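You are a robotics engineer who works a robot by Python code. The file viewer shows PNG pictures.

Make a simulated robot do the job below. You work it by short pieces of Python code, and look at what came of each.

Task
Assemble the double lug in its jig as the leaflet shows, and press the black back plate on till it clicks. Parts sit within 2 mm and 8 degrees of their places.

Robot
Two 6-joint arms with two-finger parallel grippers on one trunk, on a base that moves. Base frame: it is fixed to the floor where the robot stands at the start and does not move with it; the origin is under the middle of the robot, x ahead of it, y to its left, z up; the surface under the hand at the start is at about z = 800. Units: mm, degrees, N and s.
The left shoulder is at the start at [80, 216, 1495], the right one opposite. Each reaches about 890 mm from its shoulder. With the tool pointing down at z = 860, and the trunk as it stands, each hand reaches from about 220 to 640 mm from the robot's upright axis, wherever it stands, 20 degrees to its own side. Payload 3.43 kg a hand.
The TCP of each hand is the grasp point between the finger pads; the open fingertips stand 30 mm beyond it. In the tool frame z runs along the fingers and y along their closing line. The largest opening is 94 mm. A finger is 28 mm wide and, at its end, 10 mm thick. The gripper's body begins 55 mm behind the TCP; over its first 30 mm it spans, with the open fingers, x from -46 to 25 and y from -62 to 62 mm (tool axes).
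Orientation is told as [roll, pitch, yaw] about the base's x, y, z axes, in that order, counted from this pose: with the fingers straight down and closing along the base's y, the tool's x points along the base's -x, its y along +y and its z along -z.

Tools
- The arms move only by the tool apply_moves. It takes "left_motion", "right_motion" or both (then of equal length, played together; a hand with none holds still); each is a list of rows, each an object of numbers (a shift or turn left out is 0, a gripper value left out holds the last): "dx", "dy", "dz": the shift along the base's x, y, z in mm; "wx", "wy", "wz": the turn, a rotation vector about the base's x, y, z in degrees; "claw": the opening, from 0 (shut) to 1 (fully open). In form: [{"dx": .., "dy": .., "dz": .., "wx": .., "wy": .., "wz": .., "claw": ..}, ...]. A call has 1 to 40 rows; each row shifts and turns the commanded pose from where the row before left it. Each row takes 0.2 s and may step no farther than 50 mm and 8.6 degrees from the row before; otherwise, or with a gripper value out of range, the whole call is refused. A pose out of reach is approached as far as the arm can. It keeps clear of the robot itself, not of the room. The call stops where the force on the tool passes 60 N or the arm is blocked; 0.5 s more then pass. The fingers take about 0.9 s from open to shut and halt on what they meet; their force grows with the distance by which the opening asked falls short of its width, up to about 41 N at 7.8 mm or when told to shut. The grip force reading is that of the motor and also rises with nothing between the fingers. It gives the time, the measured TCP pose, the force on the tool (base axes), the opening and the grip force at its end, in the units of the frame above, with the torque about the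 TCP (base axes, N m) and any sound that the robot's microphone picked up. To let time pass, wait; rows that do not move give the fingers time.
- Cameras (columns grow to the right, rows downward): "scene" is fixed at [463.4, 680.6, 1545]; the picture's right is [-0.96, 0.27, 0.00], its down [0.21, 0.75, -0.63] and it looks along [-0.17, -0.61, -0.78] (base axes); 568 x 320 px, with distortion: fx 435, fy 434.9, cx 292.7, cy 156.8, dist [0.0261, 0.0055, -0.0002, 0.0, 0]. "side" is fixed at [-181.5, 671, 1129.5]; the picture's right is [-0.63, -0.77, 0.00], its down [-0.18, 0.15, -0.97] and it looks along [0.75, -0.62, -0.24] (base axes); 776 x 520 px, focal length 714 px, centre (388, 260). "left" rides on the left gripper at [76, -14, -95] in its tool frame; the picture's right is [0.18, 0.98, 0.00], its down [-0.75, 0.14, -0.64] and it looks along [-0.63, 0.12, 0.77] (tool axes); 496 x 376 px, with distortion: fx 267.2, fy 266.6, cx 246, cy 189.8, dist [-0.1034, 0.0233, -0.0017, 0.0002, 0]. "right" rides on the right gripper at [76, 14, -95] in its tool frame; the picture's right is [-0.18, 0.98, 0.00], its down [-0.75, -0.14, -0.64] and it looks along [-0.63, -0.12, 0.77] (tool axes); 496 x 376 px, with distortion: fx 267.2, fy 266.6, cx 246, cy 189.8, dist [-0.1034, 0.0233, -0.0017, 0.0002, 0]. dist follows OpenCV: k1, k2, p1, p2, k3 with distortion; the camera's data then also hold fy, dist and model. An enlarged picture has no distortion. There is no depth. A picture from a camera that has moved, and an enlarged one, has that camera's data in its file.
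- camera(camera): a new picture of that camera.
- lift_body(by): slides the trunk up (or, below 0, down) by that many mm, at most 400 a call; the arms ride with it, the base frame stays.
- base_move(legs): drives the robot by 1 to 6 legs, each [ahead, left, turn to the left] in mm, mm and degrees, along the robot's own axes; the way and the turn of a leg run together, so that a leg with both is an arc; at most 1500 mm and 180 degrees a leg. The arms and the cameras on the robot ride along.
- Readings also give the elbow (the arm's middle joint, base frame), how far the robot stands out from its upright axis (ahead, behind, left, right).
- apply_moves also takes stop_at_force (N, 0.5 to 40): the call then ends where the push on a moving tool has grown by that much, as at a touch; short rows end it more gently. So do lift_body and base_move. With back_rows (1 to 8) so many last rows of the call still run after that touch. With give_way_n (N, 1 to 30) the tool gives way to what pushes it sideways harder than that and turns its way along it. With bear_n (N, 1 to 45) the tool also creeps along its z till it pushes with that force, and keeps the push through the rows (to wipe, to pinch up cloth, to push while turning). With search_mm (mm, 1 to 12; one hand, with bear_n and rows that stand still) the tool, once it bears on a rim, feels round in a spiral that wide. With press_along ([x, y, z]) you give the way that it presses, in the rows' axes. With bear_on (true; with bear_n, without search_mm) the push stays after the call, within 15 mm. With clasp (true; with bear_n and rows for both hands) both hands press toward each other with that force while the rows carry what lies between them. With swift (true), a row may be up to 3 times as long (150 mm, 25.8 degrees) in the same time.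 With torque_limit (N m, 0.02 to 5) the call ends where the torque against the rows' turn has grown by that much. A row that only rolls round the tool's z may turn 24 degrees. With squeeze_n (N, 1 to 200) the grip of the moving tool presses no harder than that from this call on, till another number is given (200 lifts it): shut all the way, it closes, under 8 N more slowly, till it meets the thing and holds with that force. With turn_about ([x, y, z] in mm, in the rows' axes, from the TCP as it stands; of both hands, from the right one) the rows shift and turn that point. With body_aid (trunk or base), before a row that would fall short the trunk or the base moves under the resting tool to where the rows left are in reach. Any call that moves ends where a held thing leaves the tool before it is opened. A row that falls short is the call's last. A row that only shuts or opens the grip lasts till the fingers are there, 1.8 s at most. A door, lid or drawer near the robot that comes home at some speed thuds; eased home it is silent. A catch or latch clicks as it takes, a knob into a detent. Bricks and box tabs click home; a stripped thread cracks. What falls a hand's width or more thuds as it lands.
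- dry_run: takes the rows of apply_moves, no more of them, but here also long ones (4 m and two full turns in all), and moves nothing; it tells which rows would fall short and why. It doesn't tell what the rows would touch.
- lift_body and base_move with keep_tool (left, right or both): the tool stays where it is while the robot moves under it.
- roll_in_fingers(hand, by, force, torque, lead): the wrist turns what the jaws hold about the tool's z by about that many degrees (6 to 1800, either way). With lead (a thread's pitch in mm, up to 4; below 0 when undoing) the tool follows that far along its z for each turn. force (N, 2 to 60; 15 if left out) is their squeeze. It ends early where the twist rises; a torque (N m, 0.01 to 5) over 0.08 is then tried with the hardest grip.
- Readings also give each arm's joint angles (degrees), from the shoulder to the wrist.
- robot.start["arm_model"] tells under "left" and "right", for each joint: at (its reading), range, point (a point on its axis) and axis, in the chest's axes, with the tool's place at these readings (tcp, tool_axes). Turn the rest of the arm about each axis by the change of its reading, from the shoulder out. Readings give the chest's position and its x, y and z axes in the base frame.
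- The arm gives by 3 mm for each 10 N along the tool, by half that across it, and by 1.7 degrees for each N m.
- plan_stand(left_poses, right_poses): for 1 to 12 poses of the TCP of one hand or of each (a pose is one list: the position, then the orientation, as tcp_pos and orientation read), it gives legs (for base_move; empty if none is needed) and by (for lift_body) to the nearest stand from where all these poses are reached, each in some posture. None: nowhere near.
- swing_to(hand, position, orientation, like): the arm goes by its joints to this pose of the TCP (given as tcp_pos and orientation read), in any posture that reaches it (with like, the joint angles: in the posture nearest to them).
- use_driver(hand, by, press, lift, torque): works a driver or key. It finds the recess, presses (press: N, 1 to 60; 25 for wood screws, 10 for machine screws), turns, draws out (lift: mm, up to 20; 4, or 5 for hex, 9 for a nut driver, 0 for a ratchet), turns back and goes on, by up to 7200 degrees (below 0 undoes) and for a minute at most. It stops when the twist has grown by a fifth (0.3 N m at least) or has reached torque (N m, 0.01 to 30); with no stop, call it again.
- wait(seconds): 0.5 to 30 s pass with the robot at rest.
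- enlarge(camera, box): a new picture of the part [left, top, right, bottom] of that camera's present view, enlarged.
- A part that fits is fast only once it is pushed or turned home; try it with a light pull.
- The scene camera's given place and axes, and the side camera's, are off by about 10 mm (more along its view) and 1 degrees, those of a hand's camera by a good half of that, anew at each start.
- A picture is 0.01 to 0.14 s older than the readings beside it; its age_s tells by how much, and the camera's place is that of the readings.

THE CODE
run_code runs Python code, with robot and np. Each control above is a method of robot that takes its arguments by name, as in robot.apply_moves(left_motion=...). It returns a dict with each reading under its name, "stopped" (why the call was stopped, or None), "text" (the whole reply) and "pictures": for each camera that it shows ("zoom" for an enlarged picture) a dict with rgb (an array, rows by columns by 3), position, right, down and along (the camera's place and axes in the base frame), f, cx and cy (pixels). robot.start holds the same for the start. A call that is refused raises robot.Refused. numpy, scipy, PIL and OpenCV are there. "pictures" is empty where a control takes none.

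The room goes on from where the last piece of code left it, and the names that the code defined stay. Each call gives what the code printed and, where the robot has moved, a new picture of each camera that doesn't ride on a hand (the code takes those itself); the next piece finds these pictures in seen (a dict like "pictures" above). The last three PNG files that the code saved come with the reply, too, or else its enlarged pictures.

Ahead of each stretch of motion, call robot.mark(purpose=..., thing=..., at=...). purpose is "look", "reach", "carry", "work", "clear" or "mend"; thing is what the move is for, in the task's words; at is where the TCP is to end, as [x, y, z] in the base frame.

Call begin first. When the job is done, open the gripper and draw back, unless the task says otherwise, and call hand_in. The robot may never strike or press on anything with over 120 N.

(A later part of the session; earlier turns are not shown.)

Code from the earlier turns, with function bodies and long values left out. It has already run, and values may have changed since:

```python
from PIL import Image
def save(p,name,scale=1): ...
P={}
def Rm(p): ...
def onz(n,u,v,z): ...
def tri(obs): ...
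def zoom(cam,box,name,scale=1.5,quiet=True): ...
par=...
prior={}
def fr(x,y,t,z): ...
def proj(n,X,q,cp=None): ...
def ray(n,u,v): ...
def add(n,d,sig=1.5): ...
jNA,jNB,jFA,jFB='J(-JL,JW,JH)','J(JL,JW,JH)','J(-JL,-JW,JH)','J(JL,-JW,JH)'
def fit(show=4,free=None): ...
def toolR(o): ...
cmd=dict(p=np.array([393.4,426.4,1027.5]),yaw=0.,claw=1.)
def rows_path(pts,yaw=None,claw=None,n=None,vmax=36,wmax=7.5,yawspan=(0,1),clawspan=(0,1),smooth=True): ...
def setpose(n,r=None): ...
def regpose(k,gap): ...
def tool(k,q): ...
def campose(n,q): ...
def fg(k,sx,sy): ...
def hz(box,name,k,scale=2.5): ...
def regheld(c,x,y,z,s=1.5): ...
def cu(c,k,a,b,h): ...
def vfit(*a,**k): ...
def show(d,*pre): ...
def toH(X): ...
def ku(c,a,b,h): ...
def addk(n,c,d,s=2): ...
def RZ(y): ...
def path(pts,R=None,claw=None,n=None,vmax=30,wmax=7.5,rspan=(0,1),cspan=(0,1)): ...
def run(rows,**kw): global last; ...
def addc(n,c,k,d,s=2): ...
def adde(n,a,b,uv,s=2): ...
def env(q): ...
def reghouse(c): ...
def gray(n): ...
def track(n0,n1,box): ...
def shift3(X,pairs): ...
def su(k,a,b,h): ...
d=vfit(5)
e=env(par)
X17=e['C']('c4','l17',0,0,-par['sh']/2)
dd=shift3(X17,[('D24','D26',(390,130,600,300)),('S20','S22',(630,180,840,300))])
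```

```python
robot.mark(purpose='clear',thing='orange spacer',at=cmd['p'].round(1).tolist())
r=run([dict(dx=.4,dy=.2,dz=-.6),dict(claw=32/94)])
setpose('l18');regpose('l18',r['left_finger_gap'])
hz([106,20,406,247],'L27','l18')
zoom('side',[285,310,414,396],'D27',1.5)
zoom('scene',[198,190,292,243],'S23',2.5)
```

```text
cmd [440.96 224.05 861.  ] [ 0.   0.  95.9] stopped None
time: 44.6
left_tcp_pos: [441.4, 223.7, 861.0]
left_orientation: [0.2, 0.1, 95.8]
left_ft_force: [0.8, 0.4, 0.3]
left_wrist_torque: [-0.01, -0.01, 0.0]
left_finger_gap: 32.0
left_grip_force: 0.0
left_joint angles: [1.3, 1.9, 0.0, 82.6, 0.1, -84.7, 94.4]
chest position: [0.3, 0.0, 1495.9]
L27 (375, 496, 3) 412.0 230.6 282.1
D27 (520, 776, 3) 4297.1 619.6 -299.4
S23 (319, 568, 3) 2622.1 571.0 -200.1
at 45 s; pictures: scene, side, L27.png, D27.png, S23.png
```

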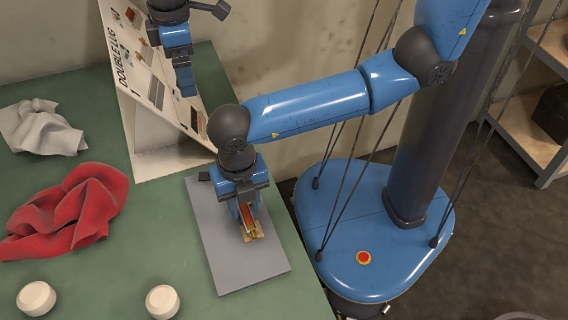

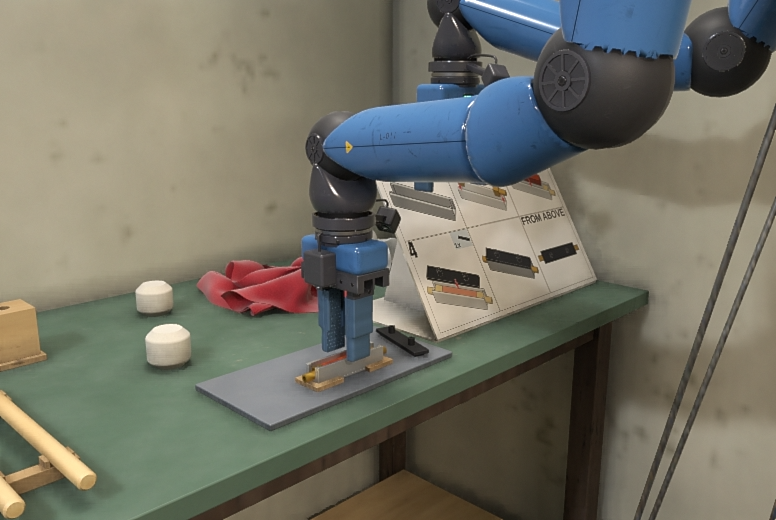

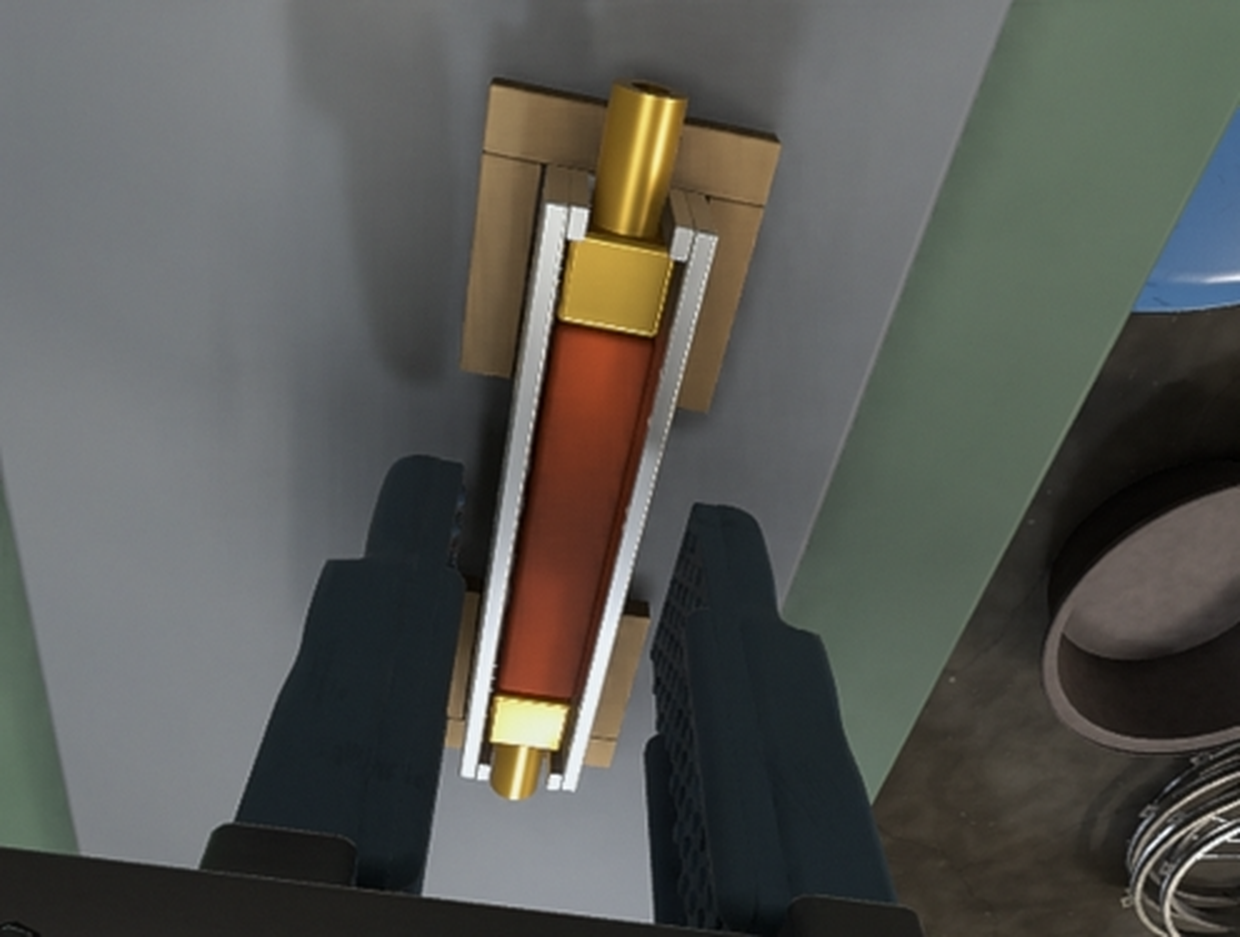

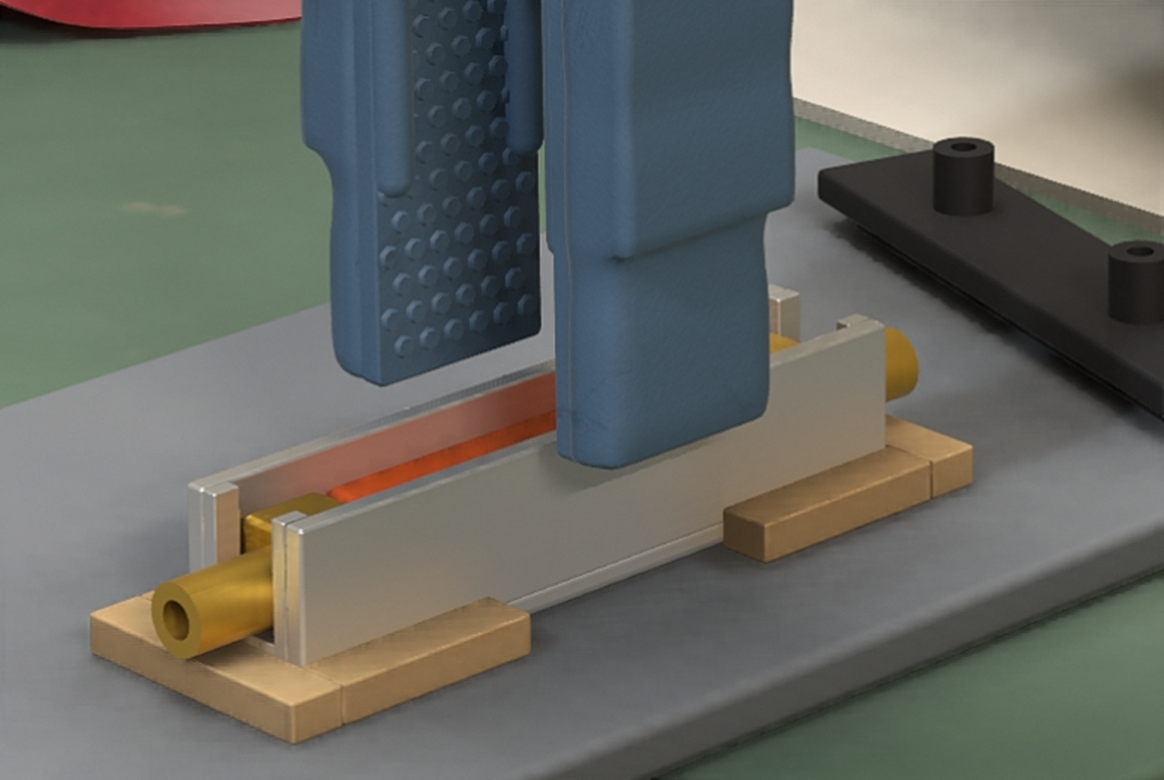

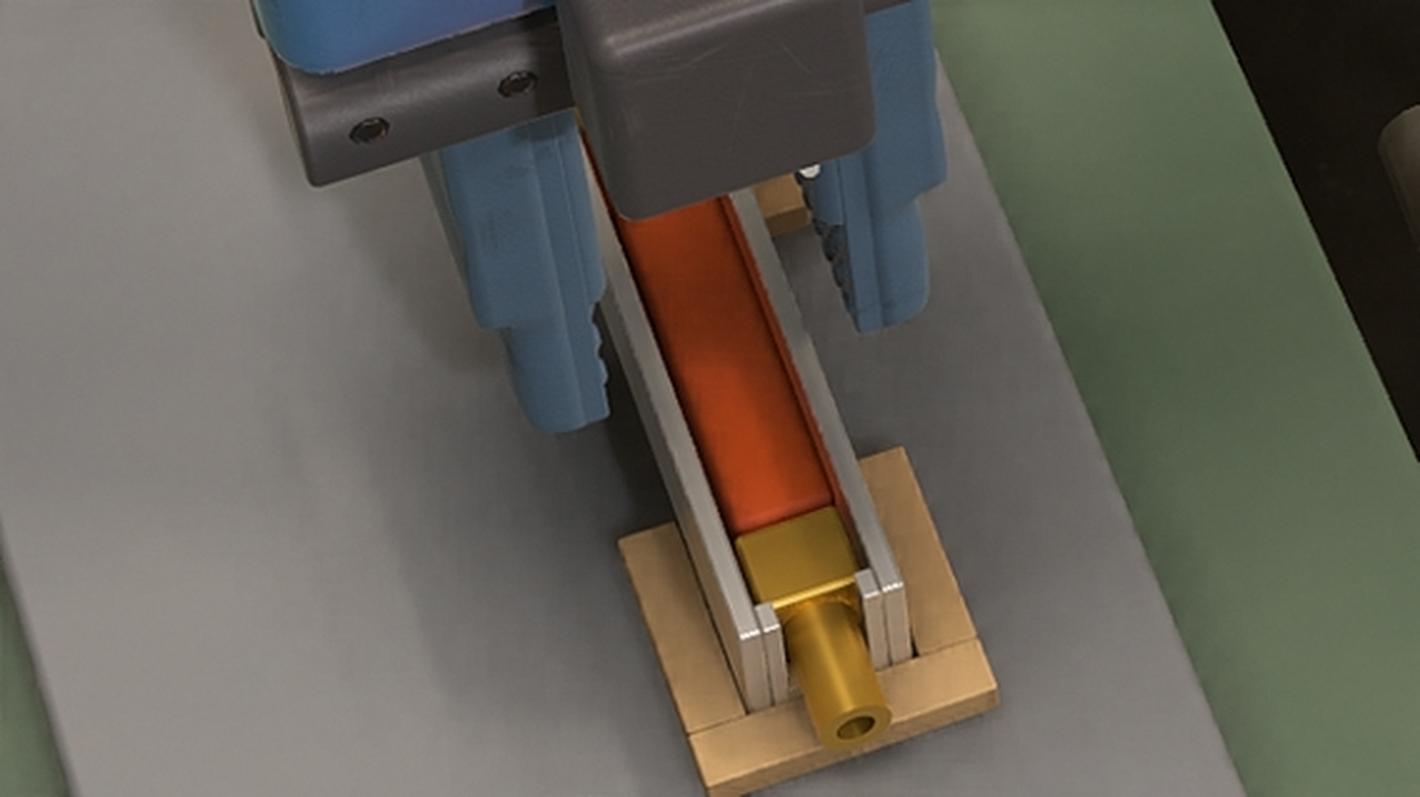

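```python
reghouse('n3')
add('L27',{'J(-JL,-JW,JH)':(490,84),'J(-JL,JW,JH)':(781,143),'J(-JE,-JW,JH)':(460,370),'J(-JE,JW,JH)':(707,414),fg('l18',1,-1):(464,464),fg('l18',1,1):(694,502),jNB:(611,768),
 "HN('n3',-HL,-HW,HH)":(545,202),"HN('n3',-HL,HW,HH)":(719,236),"HN('n3',HL,HW,HH)":(577,792),"HN('n3',HL,-HW,HH)":(459,777)},1.5)
add('D27',{"HN('n3',HL,HW,HH)":(302,531),"HN('n3',HL,-HW,HH)":(188,485),"HN('n3',-HL,HW,HH)":(886,324),fg('l18',-1,-1):(382,387),fg('l18',1,-1):(541,332)},2)
add('S23',{"HN('n3',HL,-HW,HH)":(740,637),"HN('n3',HL,HW,HH)":(903,585),"T('l18',-kx,-k2,kz)":(369,131),"T('l18',-kx,-k1,kz)":(517,84)},2)
d=vfit(6);show(d,'p','b','n3','z0')
e=env(par)
print(tri({'D2':(921,366),'S2':(668,46)}),tri({'side':(358,133),'scene':(115,82)}))
G4=e['PL'](0,0,33.0);print(G4)
p0=cmd['p'].copy()
rows=path([[p0[0],p0[1],876],[G4[0],G4[1],874],G4+[0,0,9]],R=RZ(par['pt']),vmax=28,wmax=8.3,rspan=(.05,.85))+[dict(dz=-5.),dict(dz=-2.5),dict(dz=-1.)]
print(len(rows),robot.dry_run(left_motion=rows)['text'])
```

```text
rms 0.619376854025192
R1 I1(cl,-cw,ch) [-7.1 -3.7]
L22 S(sl,sw,sh) [5.7 3.4]

z0=808.23(0.35), pe=22.04(0.08), ph=6.77(0.21), px=468.81(0.25), py=115.91(0.31), pt=-10.43(0.14), pl=49.80(0.14), pw=10.61(0.11), pT=8.16(0.21), pB=3.87(0.23), bx=24.89(0.15), bh=17.61(0.23), n3u=-0.36(0.12), n3v=0.17(0.11), n3t=-0.16(0.11)
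(array([460.78298489,  60.95751862, 803.66648587]), [0.0, 0.0]) (array([ 612.67424465,   71.69778824, 1067.31955336]), [2.0, 2.0])
[468.8053646  115.91333413 841.22706402]
25 every row is in reach
at 45 s; pictures: scene, side
```

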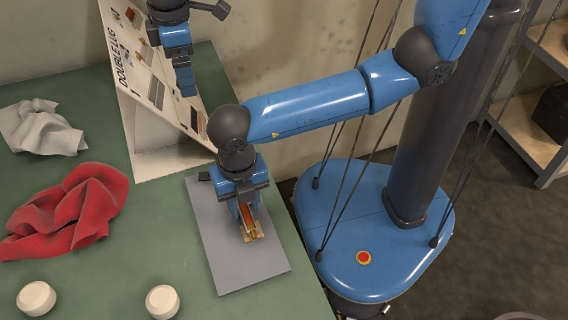

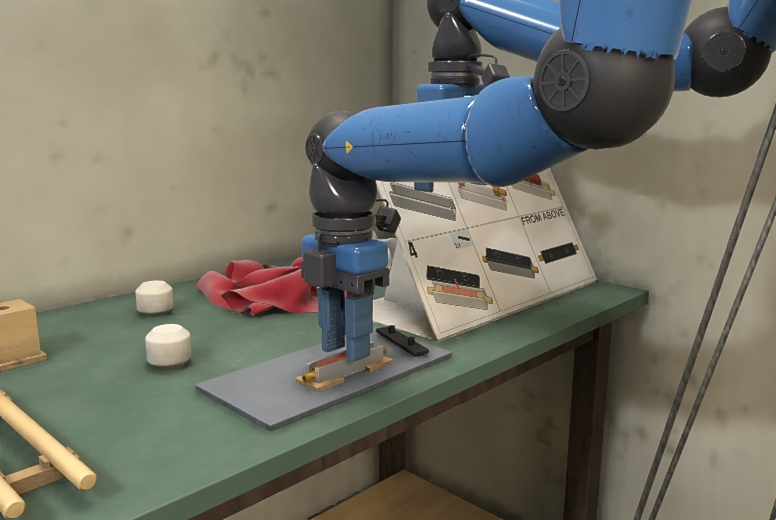

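```python
robot.mark(purpose='reach',thing='black back plate',at=G4.round(1).tolist())
r=run(rows)
print([l for l in r['text'].split('\n') if l.startswith(('right_tcp','right_ft'))])
setpose('l19');regpose('l19',r['left_finger_gap'])
hz([106,20,406,247],'L28','l19')
zoom('side',[335,290,464,376],'D28',1.5)
zoom('scene',[178,150,272,203],'S24',2.5)
```

```text
cmd [468.81 115.91 841.73] [  0.     0.   -10.43] stopped None
time: 49.9
left_tcp_pos: [468.8, 116.3, 840.8]
left_orientation: [0.4, 0.2, -10.4]
left_ft_force: [0.4, 0.3, 0.3]
left_wrist_torque: [0.0, 0.0, -0.03]
left_finger_gap: 32.0
left_grip_force: 0.0
left_joint angles: [-14.5, 9.8, 0.0, 69.0, -0.4, -79.1, 4.3]
chest position: [0.3, -0.1, 1495.9]
['right_tcp_pos: [497.5, 1.9, 1026.6]', 'right_ft_force: [0.1, 0.6, 0.1]']
L28 (375, 496, 3) 412.0 230.6 282.1
D28 (520, 776, 3) 4297.1 318.8 -179.1
S24 (319, 568, 3) 2618.0 690.7 41.1
at 50 s; pictures: scene, side, L28.png, D28.png, S24.png
```

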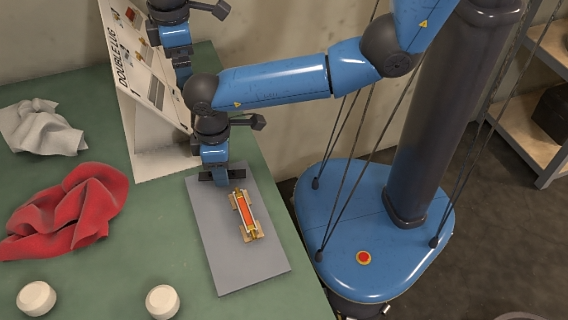

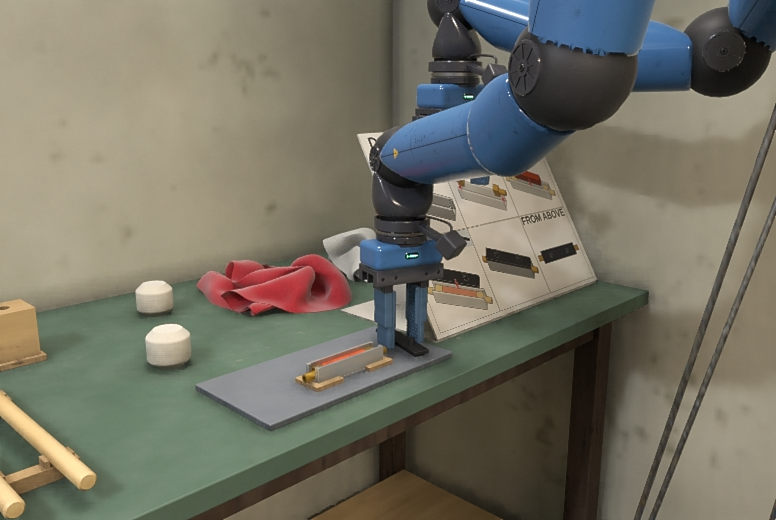

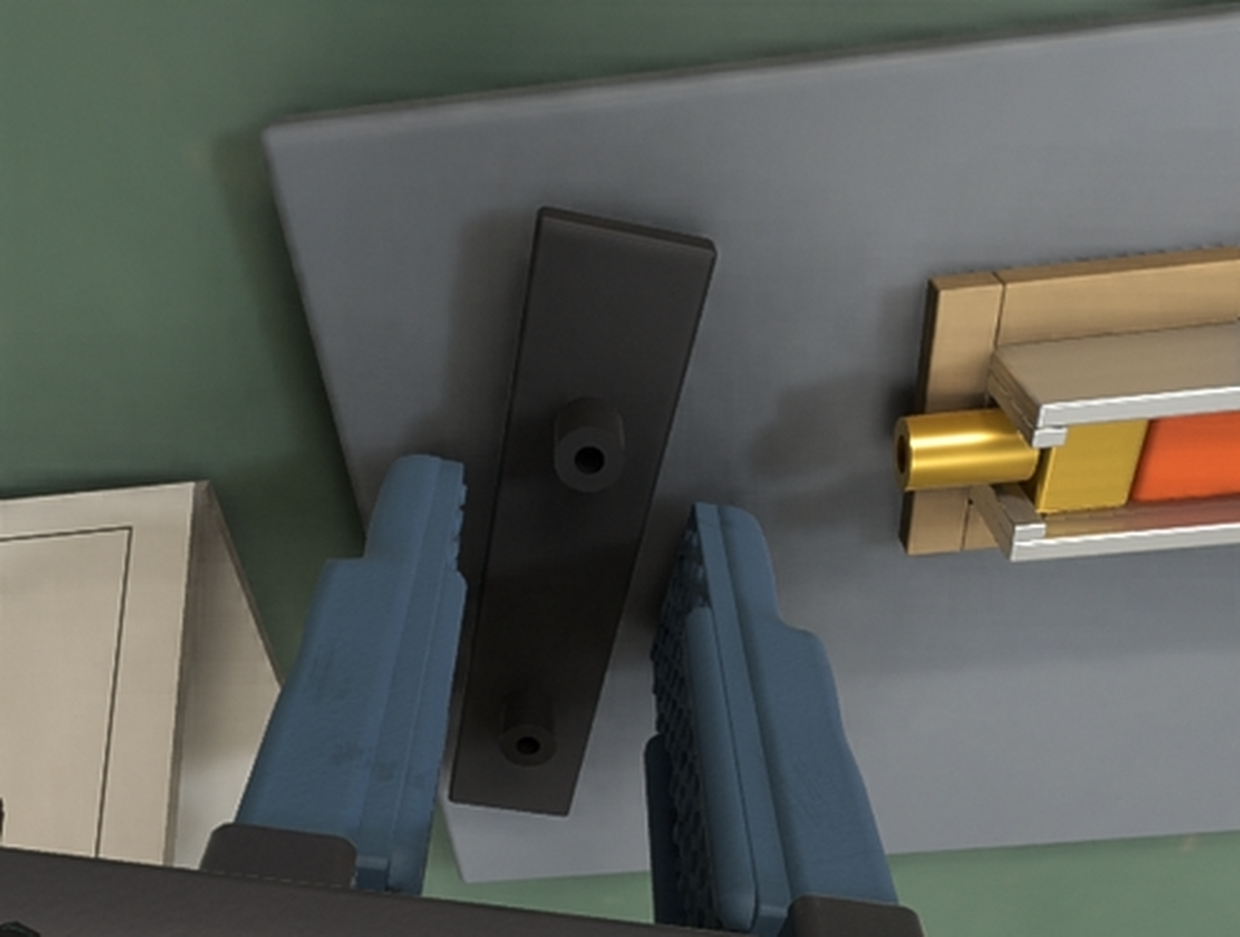

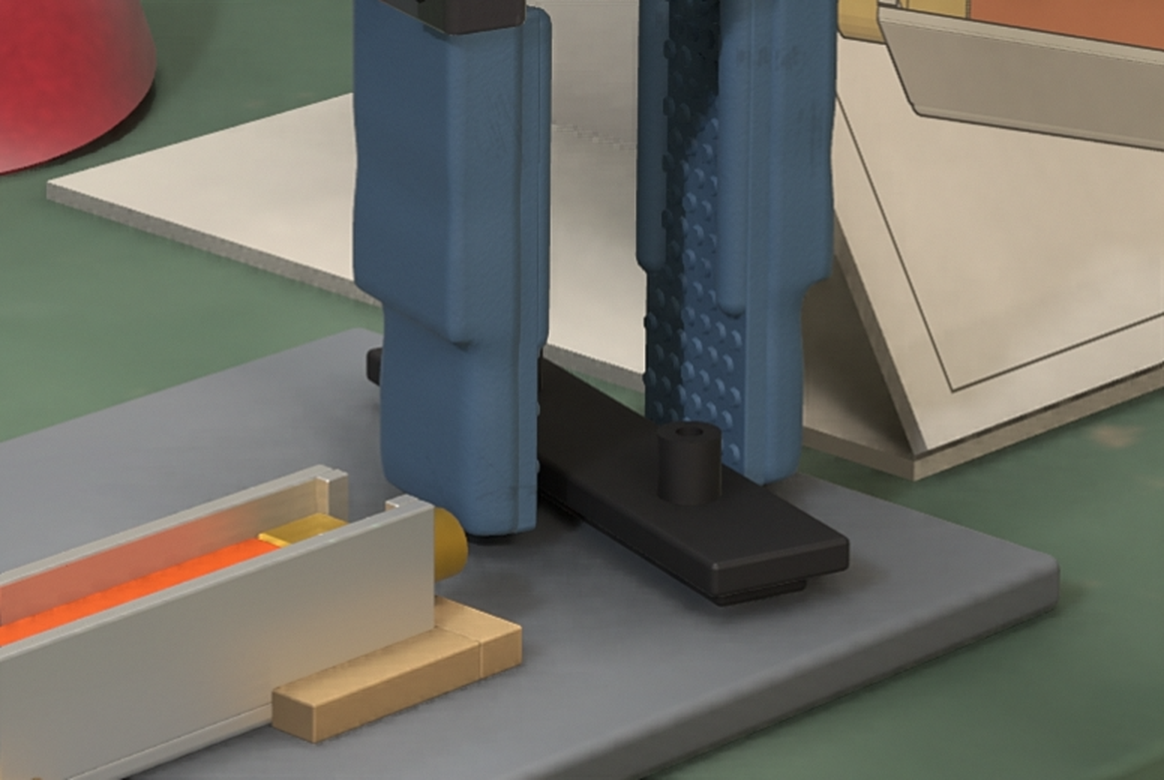

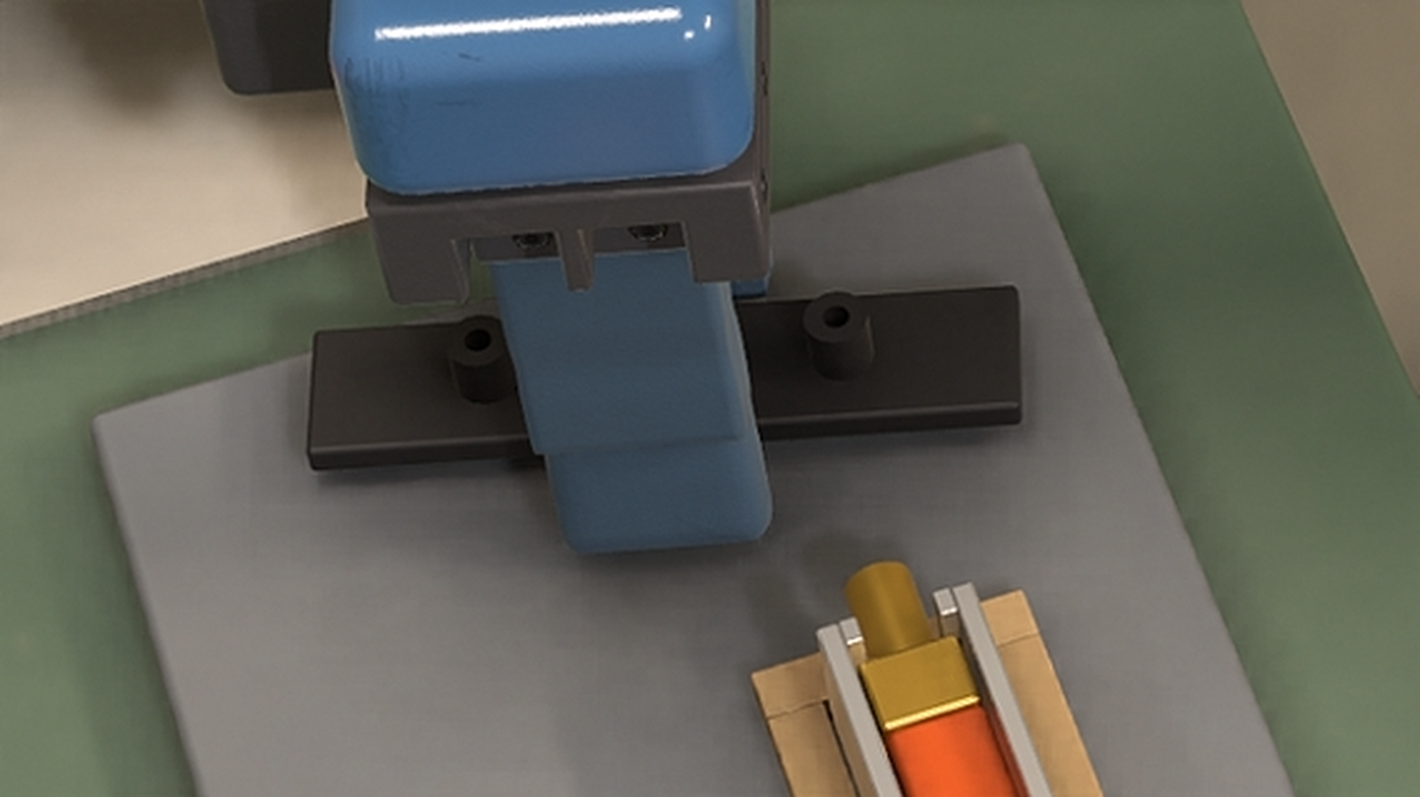

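```python
add('L28',{'PL(-bx,0,bh)':(589,458),'PL(bx,0,bh)':(528,744),'PL(-pl,-pw,pB)':(540,205),'PL(-pl,pw,pB)':(713,239),'PL(-pl,pw,pT)':(719,251),'PL(pl,-pw,pT)':(448,801),'PL(pl,pw,pT)':(568,816),fg('l19',1,-1):(464,464),fg('l19',1,1):(694,502),
 jNA:(938,291),jFA:(907,556),"HN('n3',-HL,HW,HH)":(1041,405),"HN('n3',-HL,-HW,HH)":(1009,562)},1.5)
add('D28',{fg('l19',1,1):(536,528)},2)
d=vfit(6);show(d,'p','b','l19','z0')
e=env(par);t,Rt=tool('l19',par);print(t,Rt.T@(e['PL'](0,0,par['pT'])-t))
zoom('side',[385,325,450,368],'D29',1.5)
im=P['D29']['rgb'].astype(float);Image.fromarray(np.clip((im/255)**.5*330,0,255).astype(np.uint8)).resize((1164,780),Image.LANCZOS).save('D29b.png')
```

```text
rms 0.6172289678406591
R1 I1(cl,-cw,ch) [-7.  -3.7]
L22 S(sl,sw,sh) [5.8 3.4]

z0=808.19(0.35), pe=22.05(0.08), ph=6.77(0.21), px=468.78(0.22), py=115.74(0.25), pt=-10.51(0.12), pl=49.76(0.12), pw=10.72(0.08), pT=8.09(0.18), pB=3.84(0.21), bx=24.95(0.12), bh=17.47(0.19), l19_0=0.17(0.24), l19_1=0.32(0.26), l19_2=0.29(0.25), l19_3=-0.02(0.14), l19_4=-0.02(0.13), l19_5=0.11(0.11), l19g=16.01(0.11)
[468.96676808 116.62062282 841.08986437] [-0.04994691 -1.0704231  24.80466454]
D29 (520, 776, 3) 8528.2 35.8 -772.7
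at 50 s; pictures: D29.png, D29b.png
```

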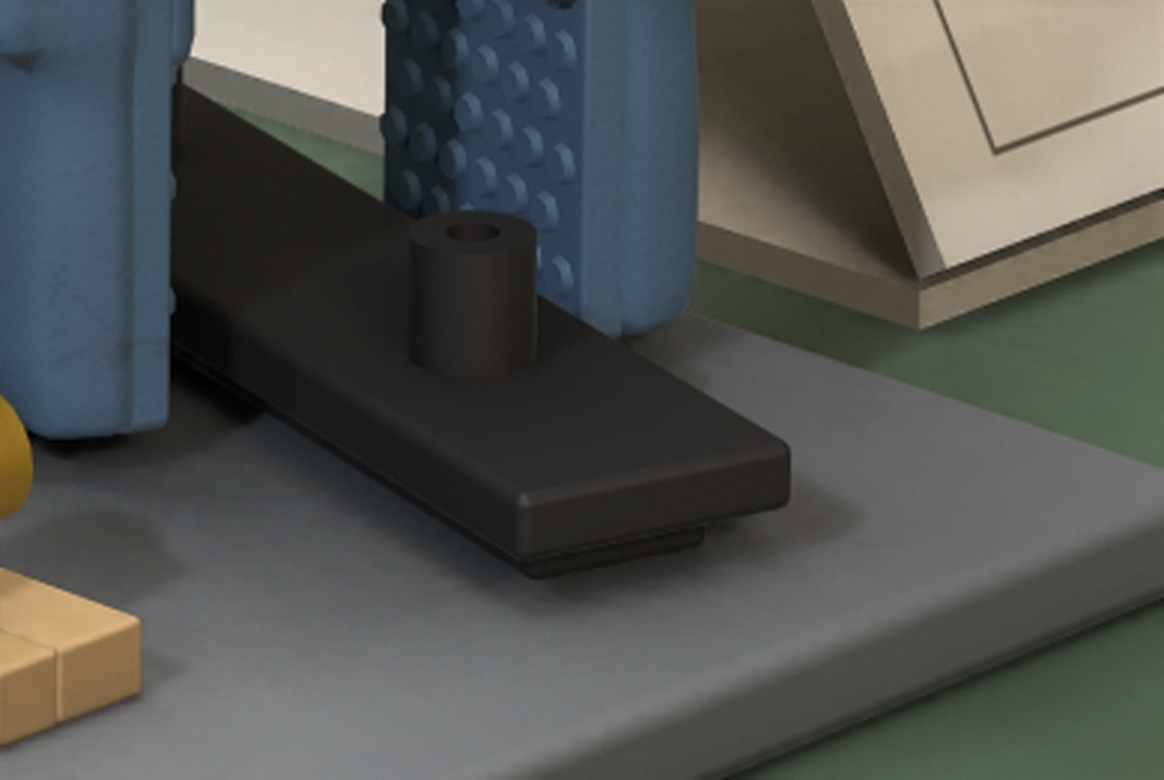

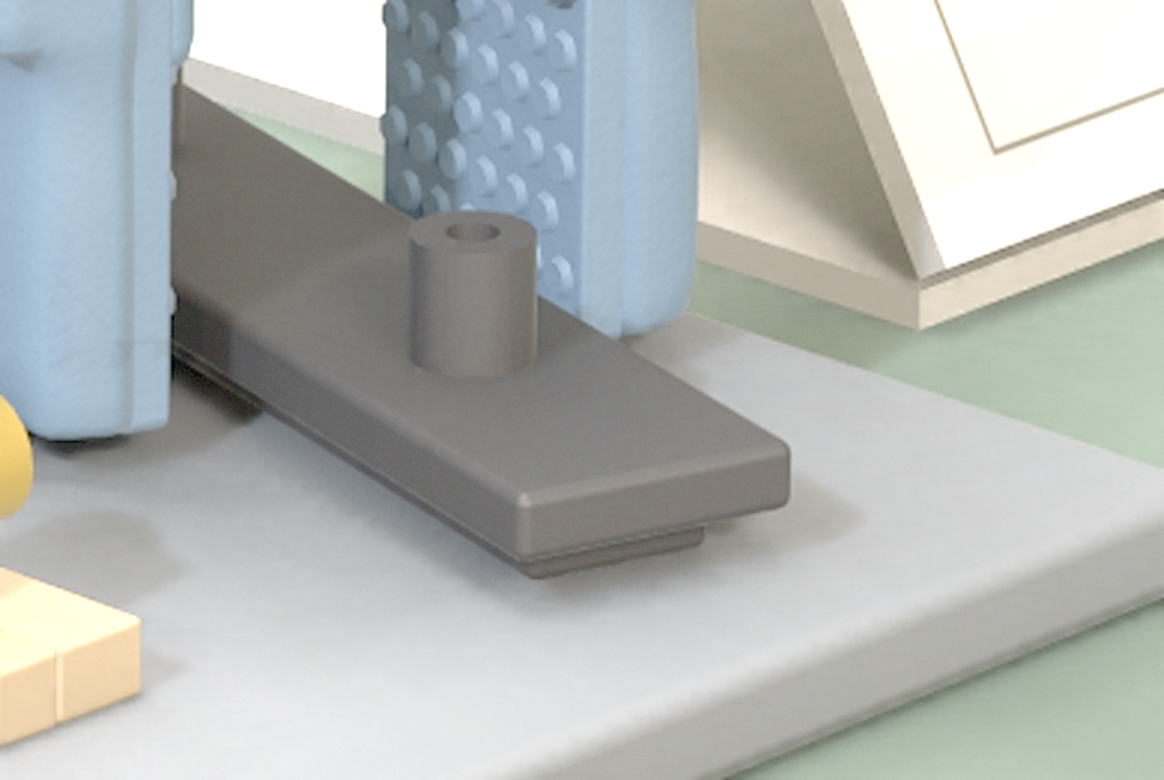

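```python
r=run([dict(dy=-.5,claw=28/94),dict(claw=0)],squeeze_n=20)
assert 20<r['left_finger_gap']<22.3
C4=e['H'](-.36,.17,par['HH']+30.0);print(C4)
robot.mark(purpose='carry',thing='black back plate',at=C4.round(1).tolist())
p0=cmd['p'].copy()
rows=path([[p0[0],p0[1],878],[C4[0],C4[1],878],[C4[0],C4[1],867.5]],R=RZ(96.0),vmax=22,wmax=8.3,rspan=(.14,.93))+[dict(dz=-1.5)]
print(len(rows))
r=run(rows)
setpose('l20');regpose('l20',r['left_finger_gap'])
hz([176,20,356,156],'L30','l20')
zoom('side',[285,310,414,396],'D30',1.5)
zoom('scene',[198,190,292,243],'S25',2.5)
```

```text
cmd [468.81 115.41 841.73] [  0.     0.   -10.43] stopped None
time: 51.4
left_tcp_pos: [468.7, 116.6, 842.7]
left_orientation: [0.2, 0.0, -10.3]
left_ft_force: [-0.2, 0.0, 0.2]
left_wrist_torque: [0.0, 0.05, 0.01]
left_finger_gap: 21.0
left_grip_force: 19.3
left_joint angles: [-14.5, 9.5, 0.0, 69.4, -0.2, -79.0, 4.3]
chest position: [0.2, -0.2, 1496.0]
[440.64080152 223.57863874 860.21797082]
23
cmd [440.64 223.58 866.  ] [ 0.  0. 96.] stopped None
time: 56.4
left_tcp_pos: [442.7, 224.4, 864.3]
left_orientation: [0.0, -0.2, 95.8]
left_ft_force: [0.2, 0.6, -0.4]
left_wrist_torque: [0.0, -0.02, 0.0]
left_finger_gap: 21.0
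left_grip_force: 20.0
left_joint angles: [1.2, 1.8, 0.0, 83.3, -0.3, -85.1, 94.6]
chest position: [0.3, 0.0, 1495.9]
L30 (375, 496, 3) 687.5 192.7 462.3
D30 (520, 776, 3) 4297.1 619.6 -299.4
S25 (319, 568, 3) 2622.1 571.0 -200.1
at 56 s; pictures: scene, side, L30.png, D30.png, S25.png
```

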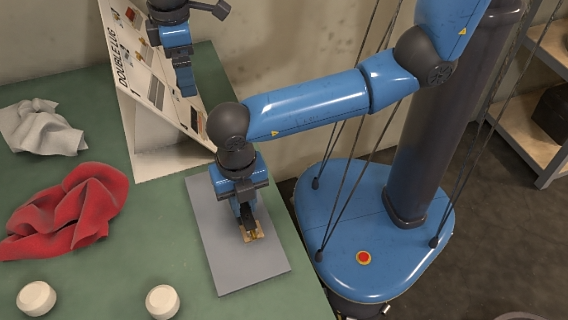

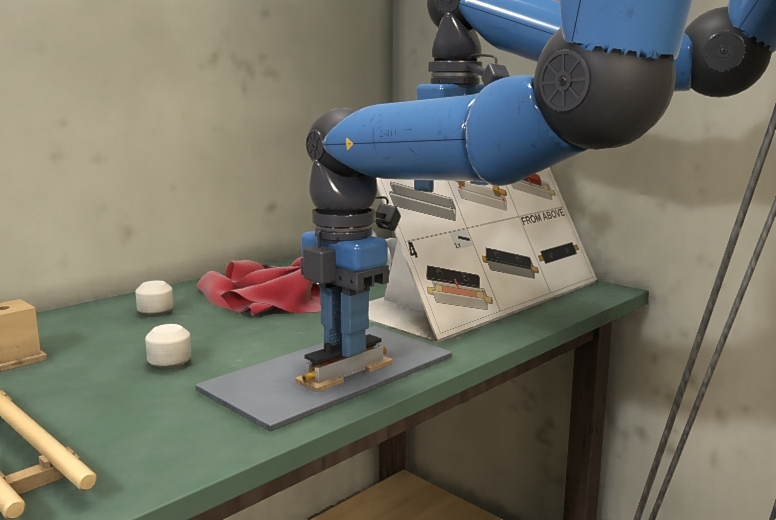

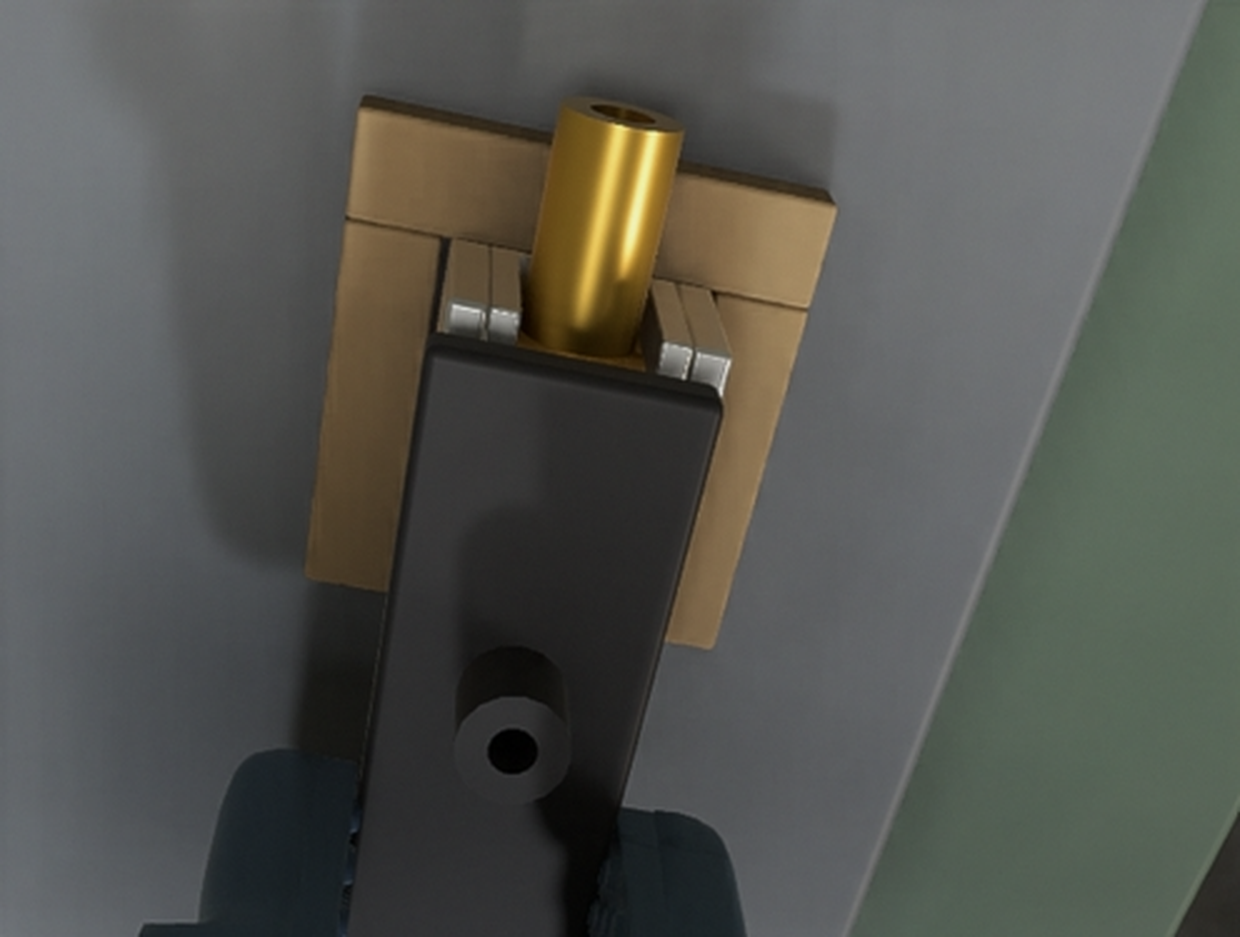

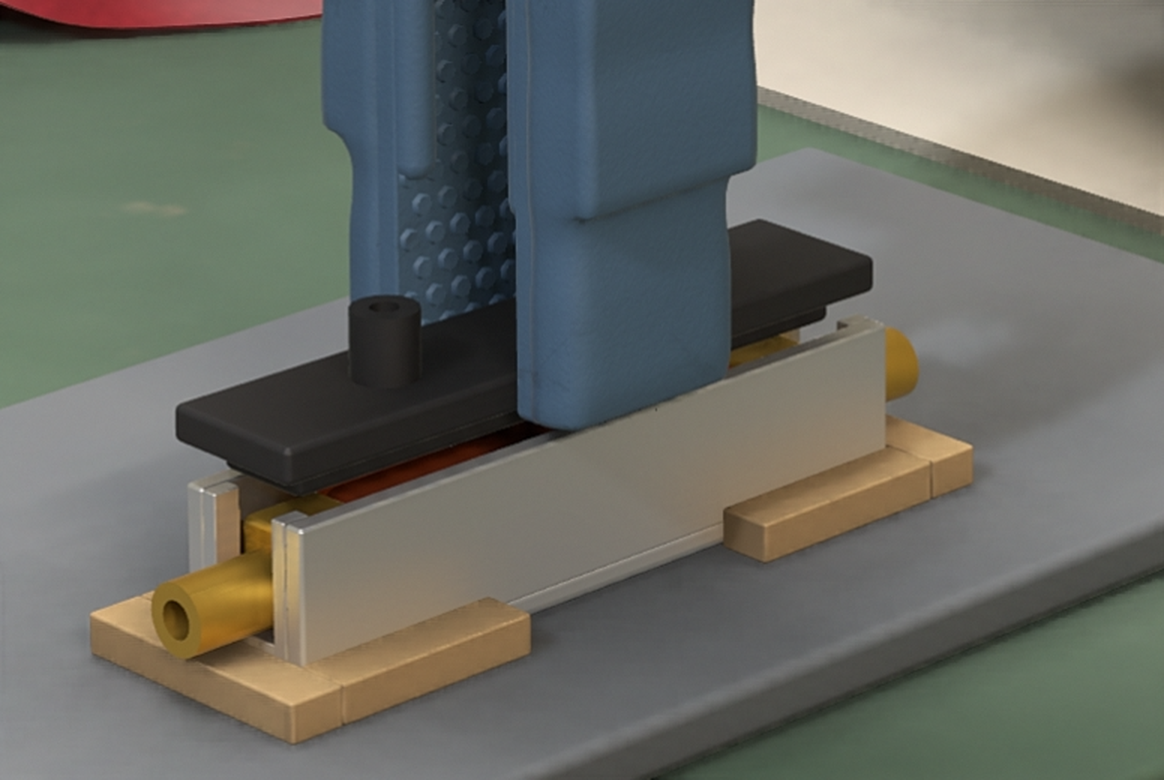

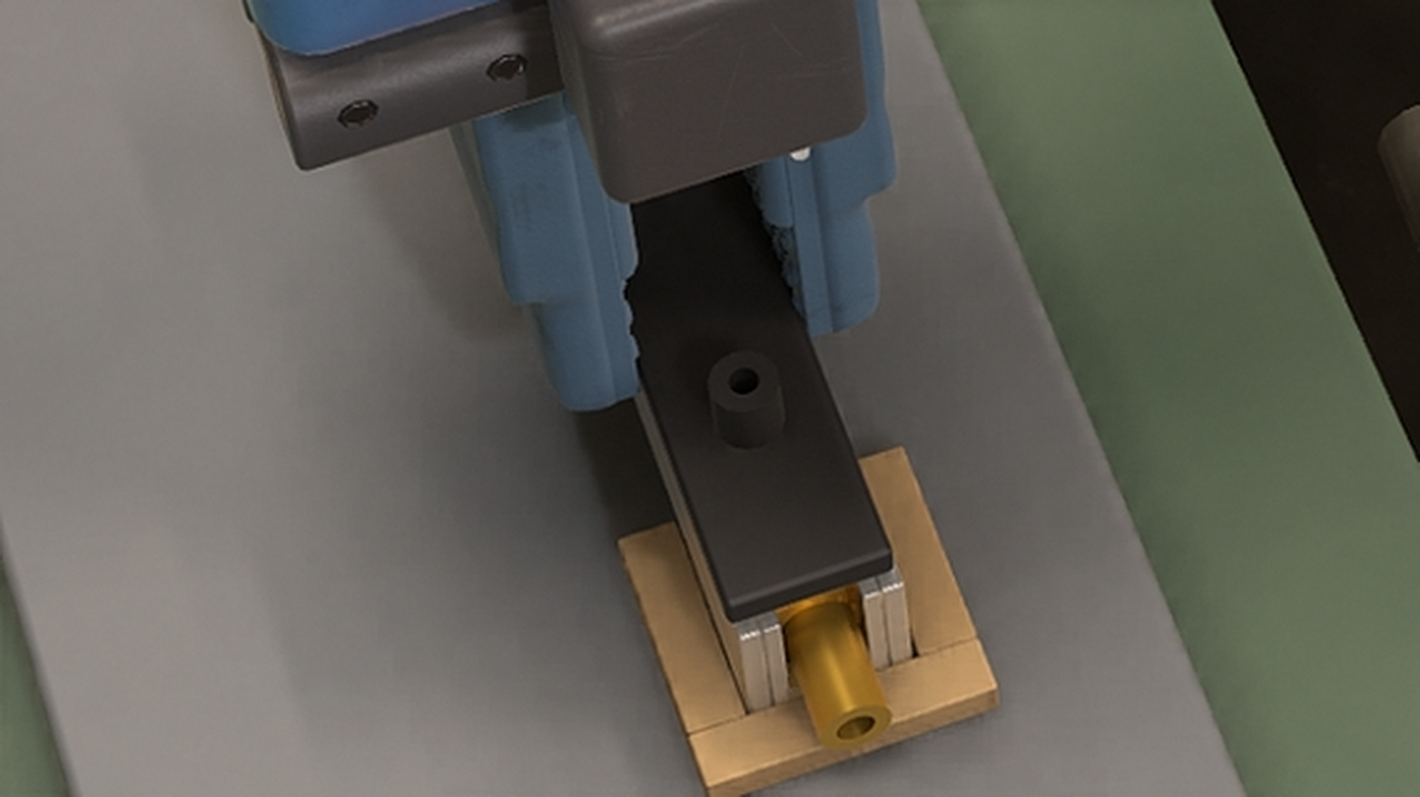

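```python
regheld('c5',0,0,33,1.0);prior['c5y']=(0,.15);prior['c5a']=(0,.5);prior['c5c']=(0,.3)
par.update(ql=45.,qw=6.8)
def pu(k,s): return f"C('c5','{k}',{s})"
add('L30',{'J(-JL,-JW,JH)':(359,105),'J(-JL,JW,JH)':(838,206),'J(-JE,-JW,JH)':(304,579),'J(-JE,JW,JH)':(713,651),fg('l20',1,-1):(360,762),fg('l20',1,1):(621,806),
 "HN('n3',-HL,-HW,HH)":(446,301),"HN('n3',-HL,HW,HH)":(732,358),
 pu('l20','-bx,0,bh'):(513,750),pu('l20','-pl,-pw,pB'):(431,331),pu('l20','-pl,pw,pB'):(717,387),pu('l20','-pl,pw,pT'):(724,404)},2)
add('D30',{pu('l20','bx,0,bh'):(384,306),pu('l20','pl,-pw,pT'):(175,406),pu('l20','pl,-pw,pB'):(176,439),pu('l20','pl,pw,pT'):(289,452),pu('l20','pl,pw,pB'):(290,486),pu('l20','-pl,pw,pT'):(873,258),pu('l20','-pl,pw,pB'):(873,288),pu('l20','-pl,-pw,pT'):(760,217),
 pu('l20','ql,qw,0'):(301,497),pu('l20','-ql,qw,0'):(826,319),pu('l20','ql,-qw,0'):(227,466),fg('l20',-1,1):(519,417)},2)
add('S25',{pu('l20','bx,0,bh'):(743,381),pu('l20','pl,-pw,pB'):(731,623),pu('l20','pl,pw,pB'):(894,568),pu('l20','pl,pw,pT'):(891,549),fg('l20',-1,1):(810,338),"T('l20',-kx,-k2,kz)":(358,113),"T('l20',-kx,-k1,kz)":(506,67)},2)
d=vfit(6);show(d,'c5','l20','q','n3','p')
e=env(par)
for s in (-1,0,1): print(toH(e['C']('c5','l20',s*par['ql'],0,0)).round(2),toH(e['HN']('n3',s*par['IL'],0,par['HH'])).round(2))
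print('tip',toH(e['T']('l20',0,0,30)))
X20=e['C']('c5','l20',0,0,0)
```

```text
rms 0.613260578980151
R1 I1(cl,-cw,ch) [-7.  -3.7]
L22 S(sl,sw,sh) [5.8 3.4]

pe=22.04(0.08), ph=6.77(0.21), px=468.81(0.22), py=115.81(0.25), pt=-10.51(0.12), pl=49.68(0.10), pw=10.71(0.05), pT=8.16(0.13), pB=3.87(0.15), n3u=-0.32(0.10), n3v=0.15(0.09), n3t=-0.13(0.09), l20_0=-0.84(0.17), l20_1=-0.55(0.16), l20_2=0.45(0.22), l20_3=0.07(0.10), l20_4=0.04(0.09), l20_5=0.02(0.09), l20g=10.57(0.11), c5x=-0.61(0.10), c5y=-0.02(0.09), c5z=33.09(0.36), c5a=0.02(0.30), c5b=-0.27(0.14), c5c=-0.18(0.11), ql=44.74(0.21), qw=7.03(0.22)
[-44.21  -0.97  23.1 ] [-46.38   0.25  22.03]
[ 0.52 -1.02 23.52] [-0.32  0.15 22.03]
[45.26 -1.07 23.94] [4.574e+01 4.000e-02 2.203e+01]
tip [-0.09876777 -0.99479628 26.60589491]
at 56 s; pictures: none, as the robot has not moved
```

```python
r=run([dict(dx=-.7,dy=-.35,dz=-.3,wx=-.45)])
zoom('side',[285,310,414,396],'D31',1.5)
zoom('scene',[198,190,292,243],'S26',2.5)
dd=shift3(X20,[('D30','D31',(335,230,600,400)),('S25','S26',(620,250,860,460))]);print(dd,toH(X20+dd))
print(track('D30','D31',(165,385,300,445)),track('D30','D31',(750,205,885,295)))
```

```text
cmd [439.94 223.23 865.7 ] [5.0e-02 4.5e-01 9.6e+01] stopped None
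time: 57.0
left_tcp_pos: [440.8, 222.7, 863.8]
left_orientation: [0.3, 0.5, 95.8]
left_ft_force: [-0.3, 0.4, 0.1]
left_wrist_torque: [0.04, -0.01, 0.0]
left_finger_gap: 21.0
left_grip_force: 19.8
left_joint angles: [1.6, 1.8, 0.0, 83.3, 0.5, -85.4, 94.2]
chest position: [0.3, 0.0, 1495.9]
D31 (520, 776, 3) 4297.1 619.6 -299.4
S26 (319, 568, 3) 2622.1 571.0 -200.1
match [0.99, 0.99] res [-0.  0.  0. -0.]
[-0.46240903 -0.60459797 -0.04346779] [-0.03137767 -0.49676255 23.47700734]
(array([7.188183 , 3.2189484], dtype=float32), 0.996607780456543) (array([ 6.2136383, -5.8713226], dtype=float32), 0.9978381991386414)
at 57 s; pictures: scene, side, D31.png, S26.png
```

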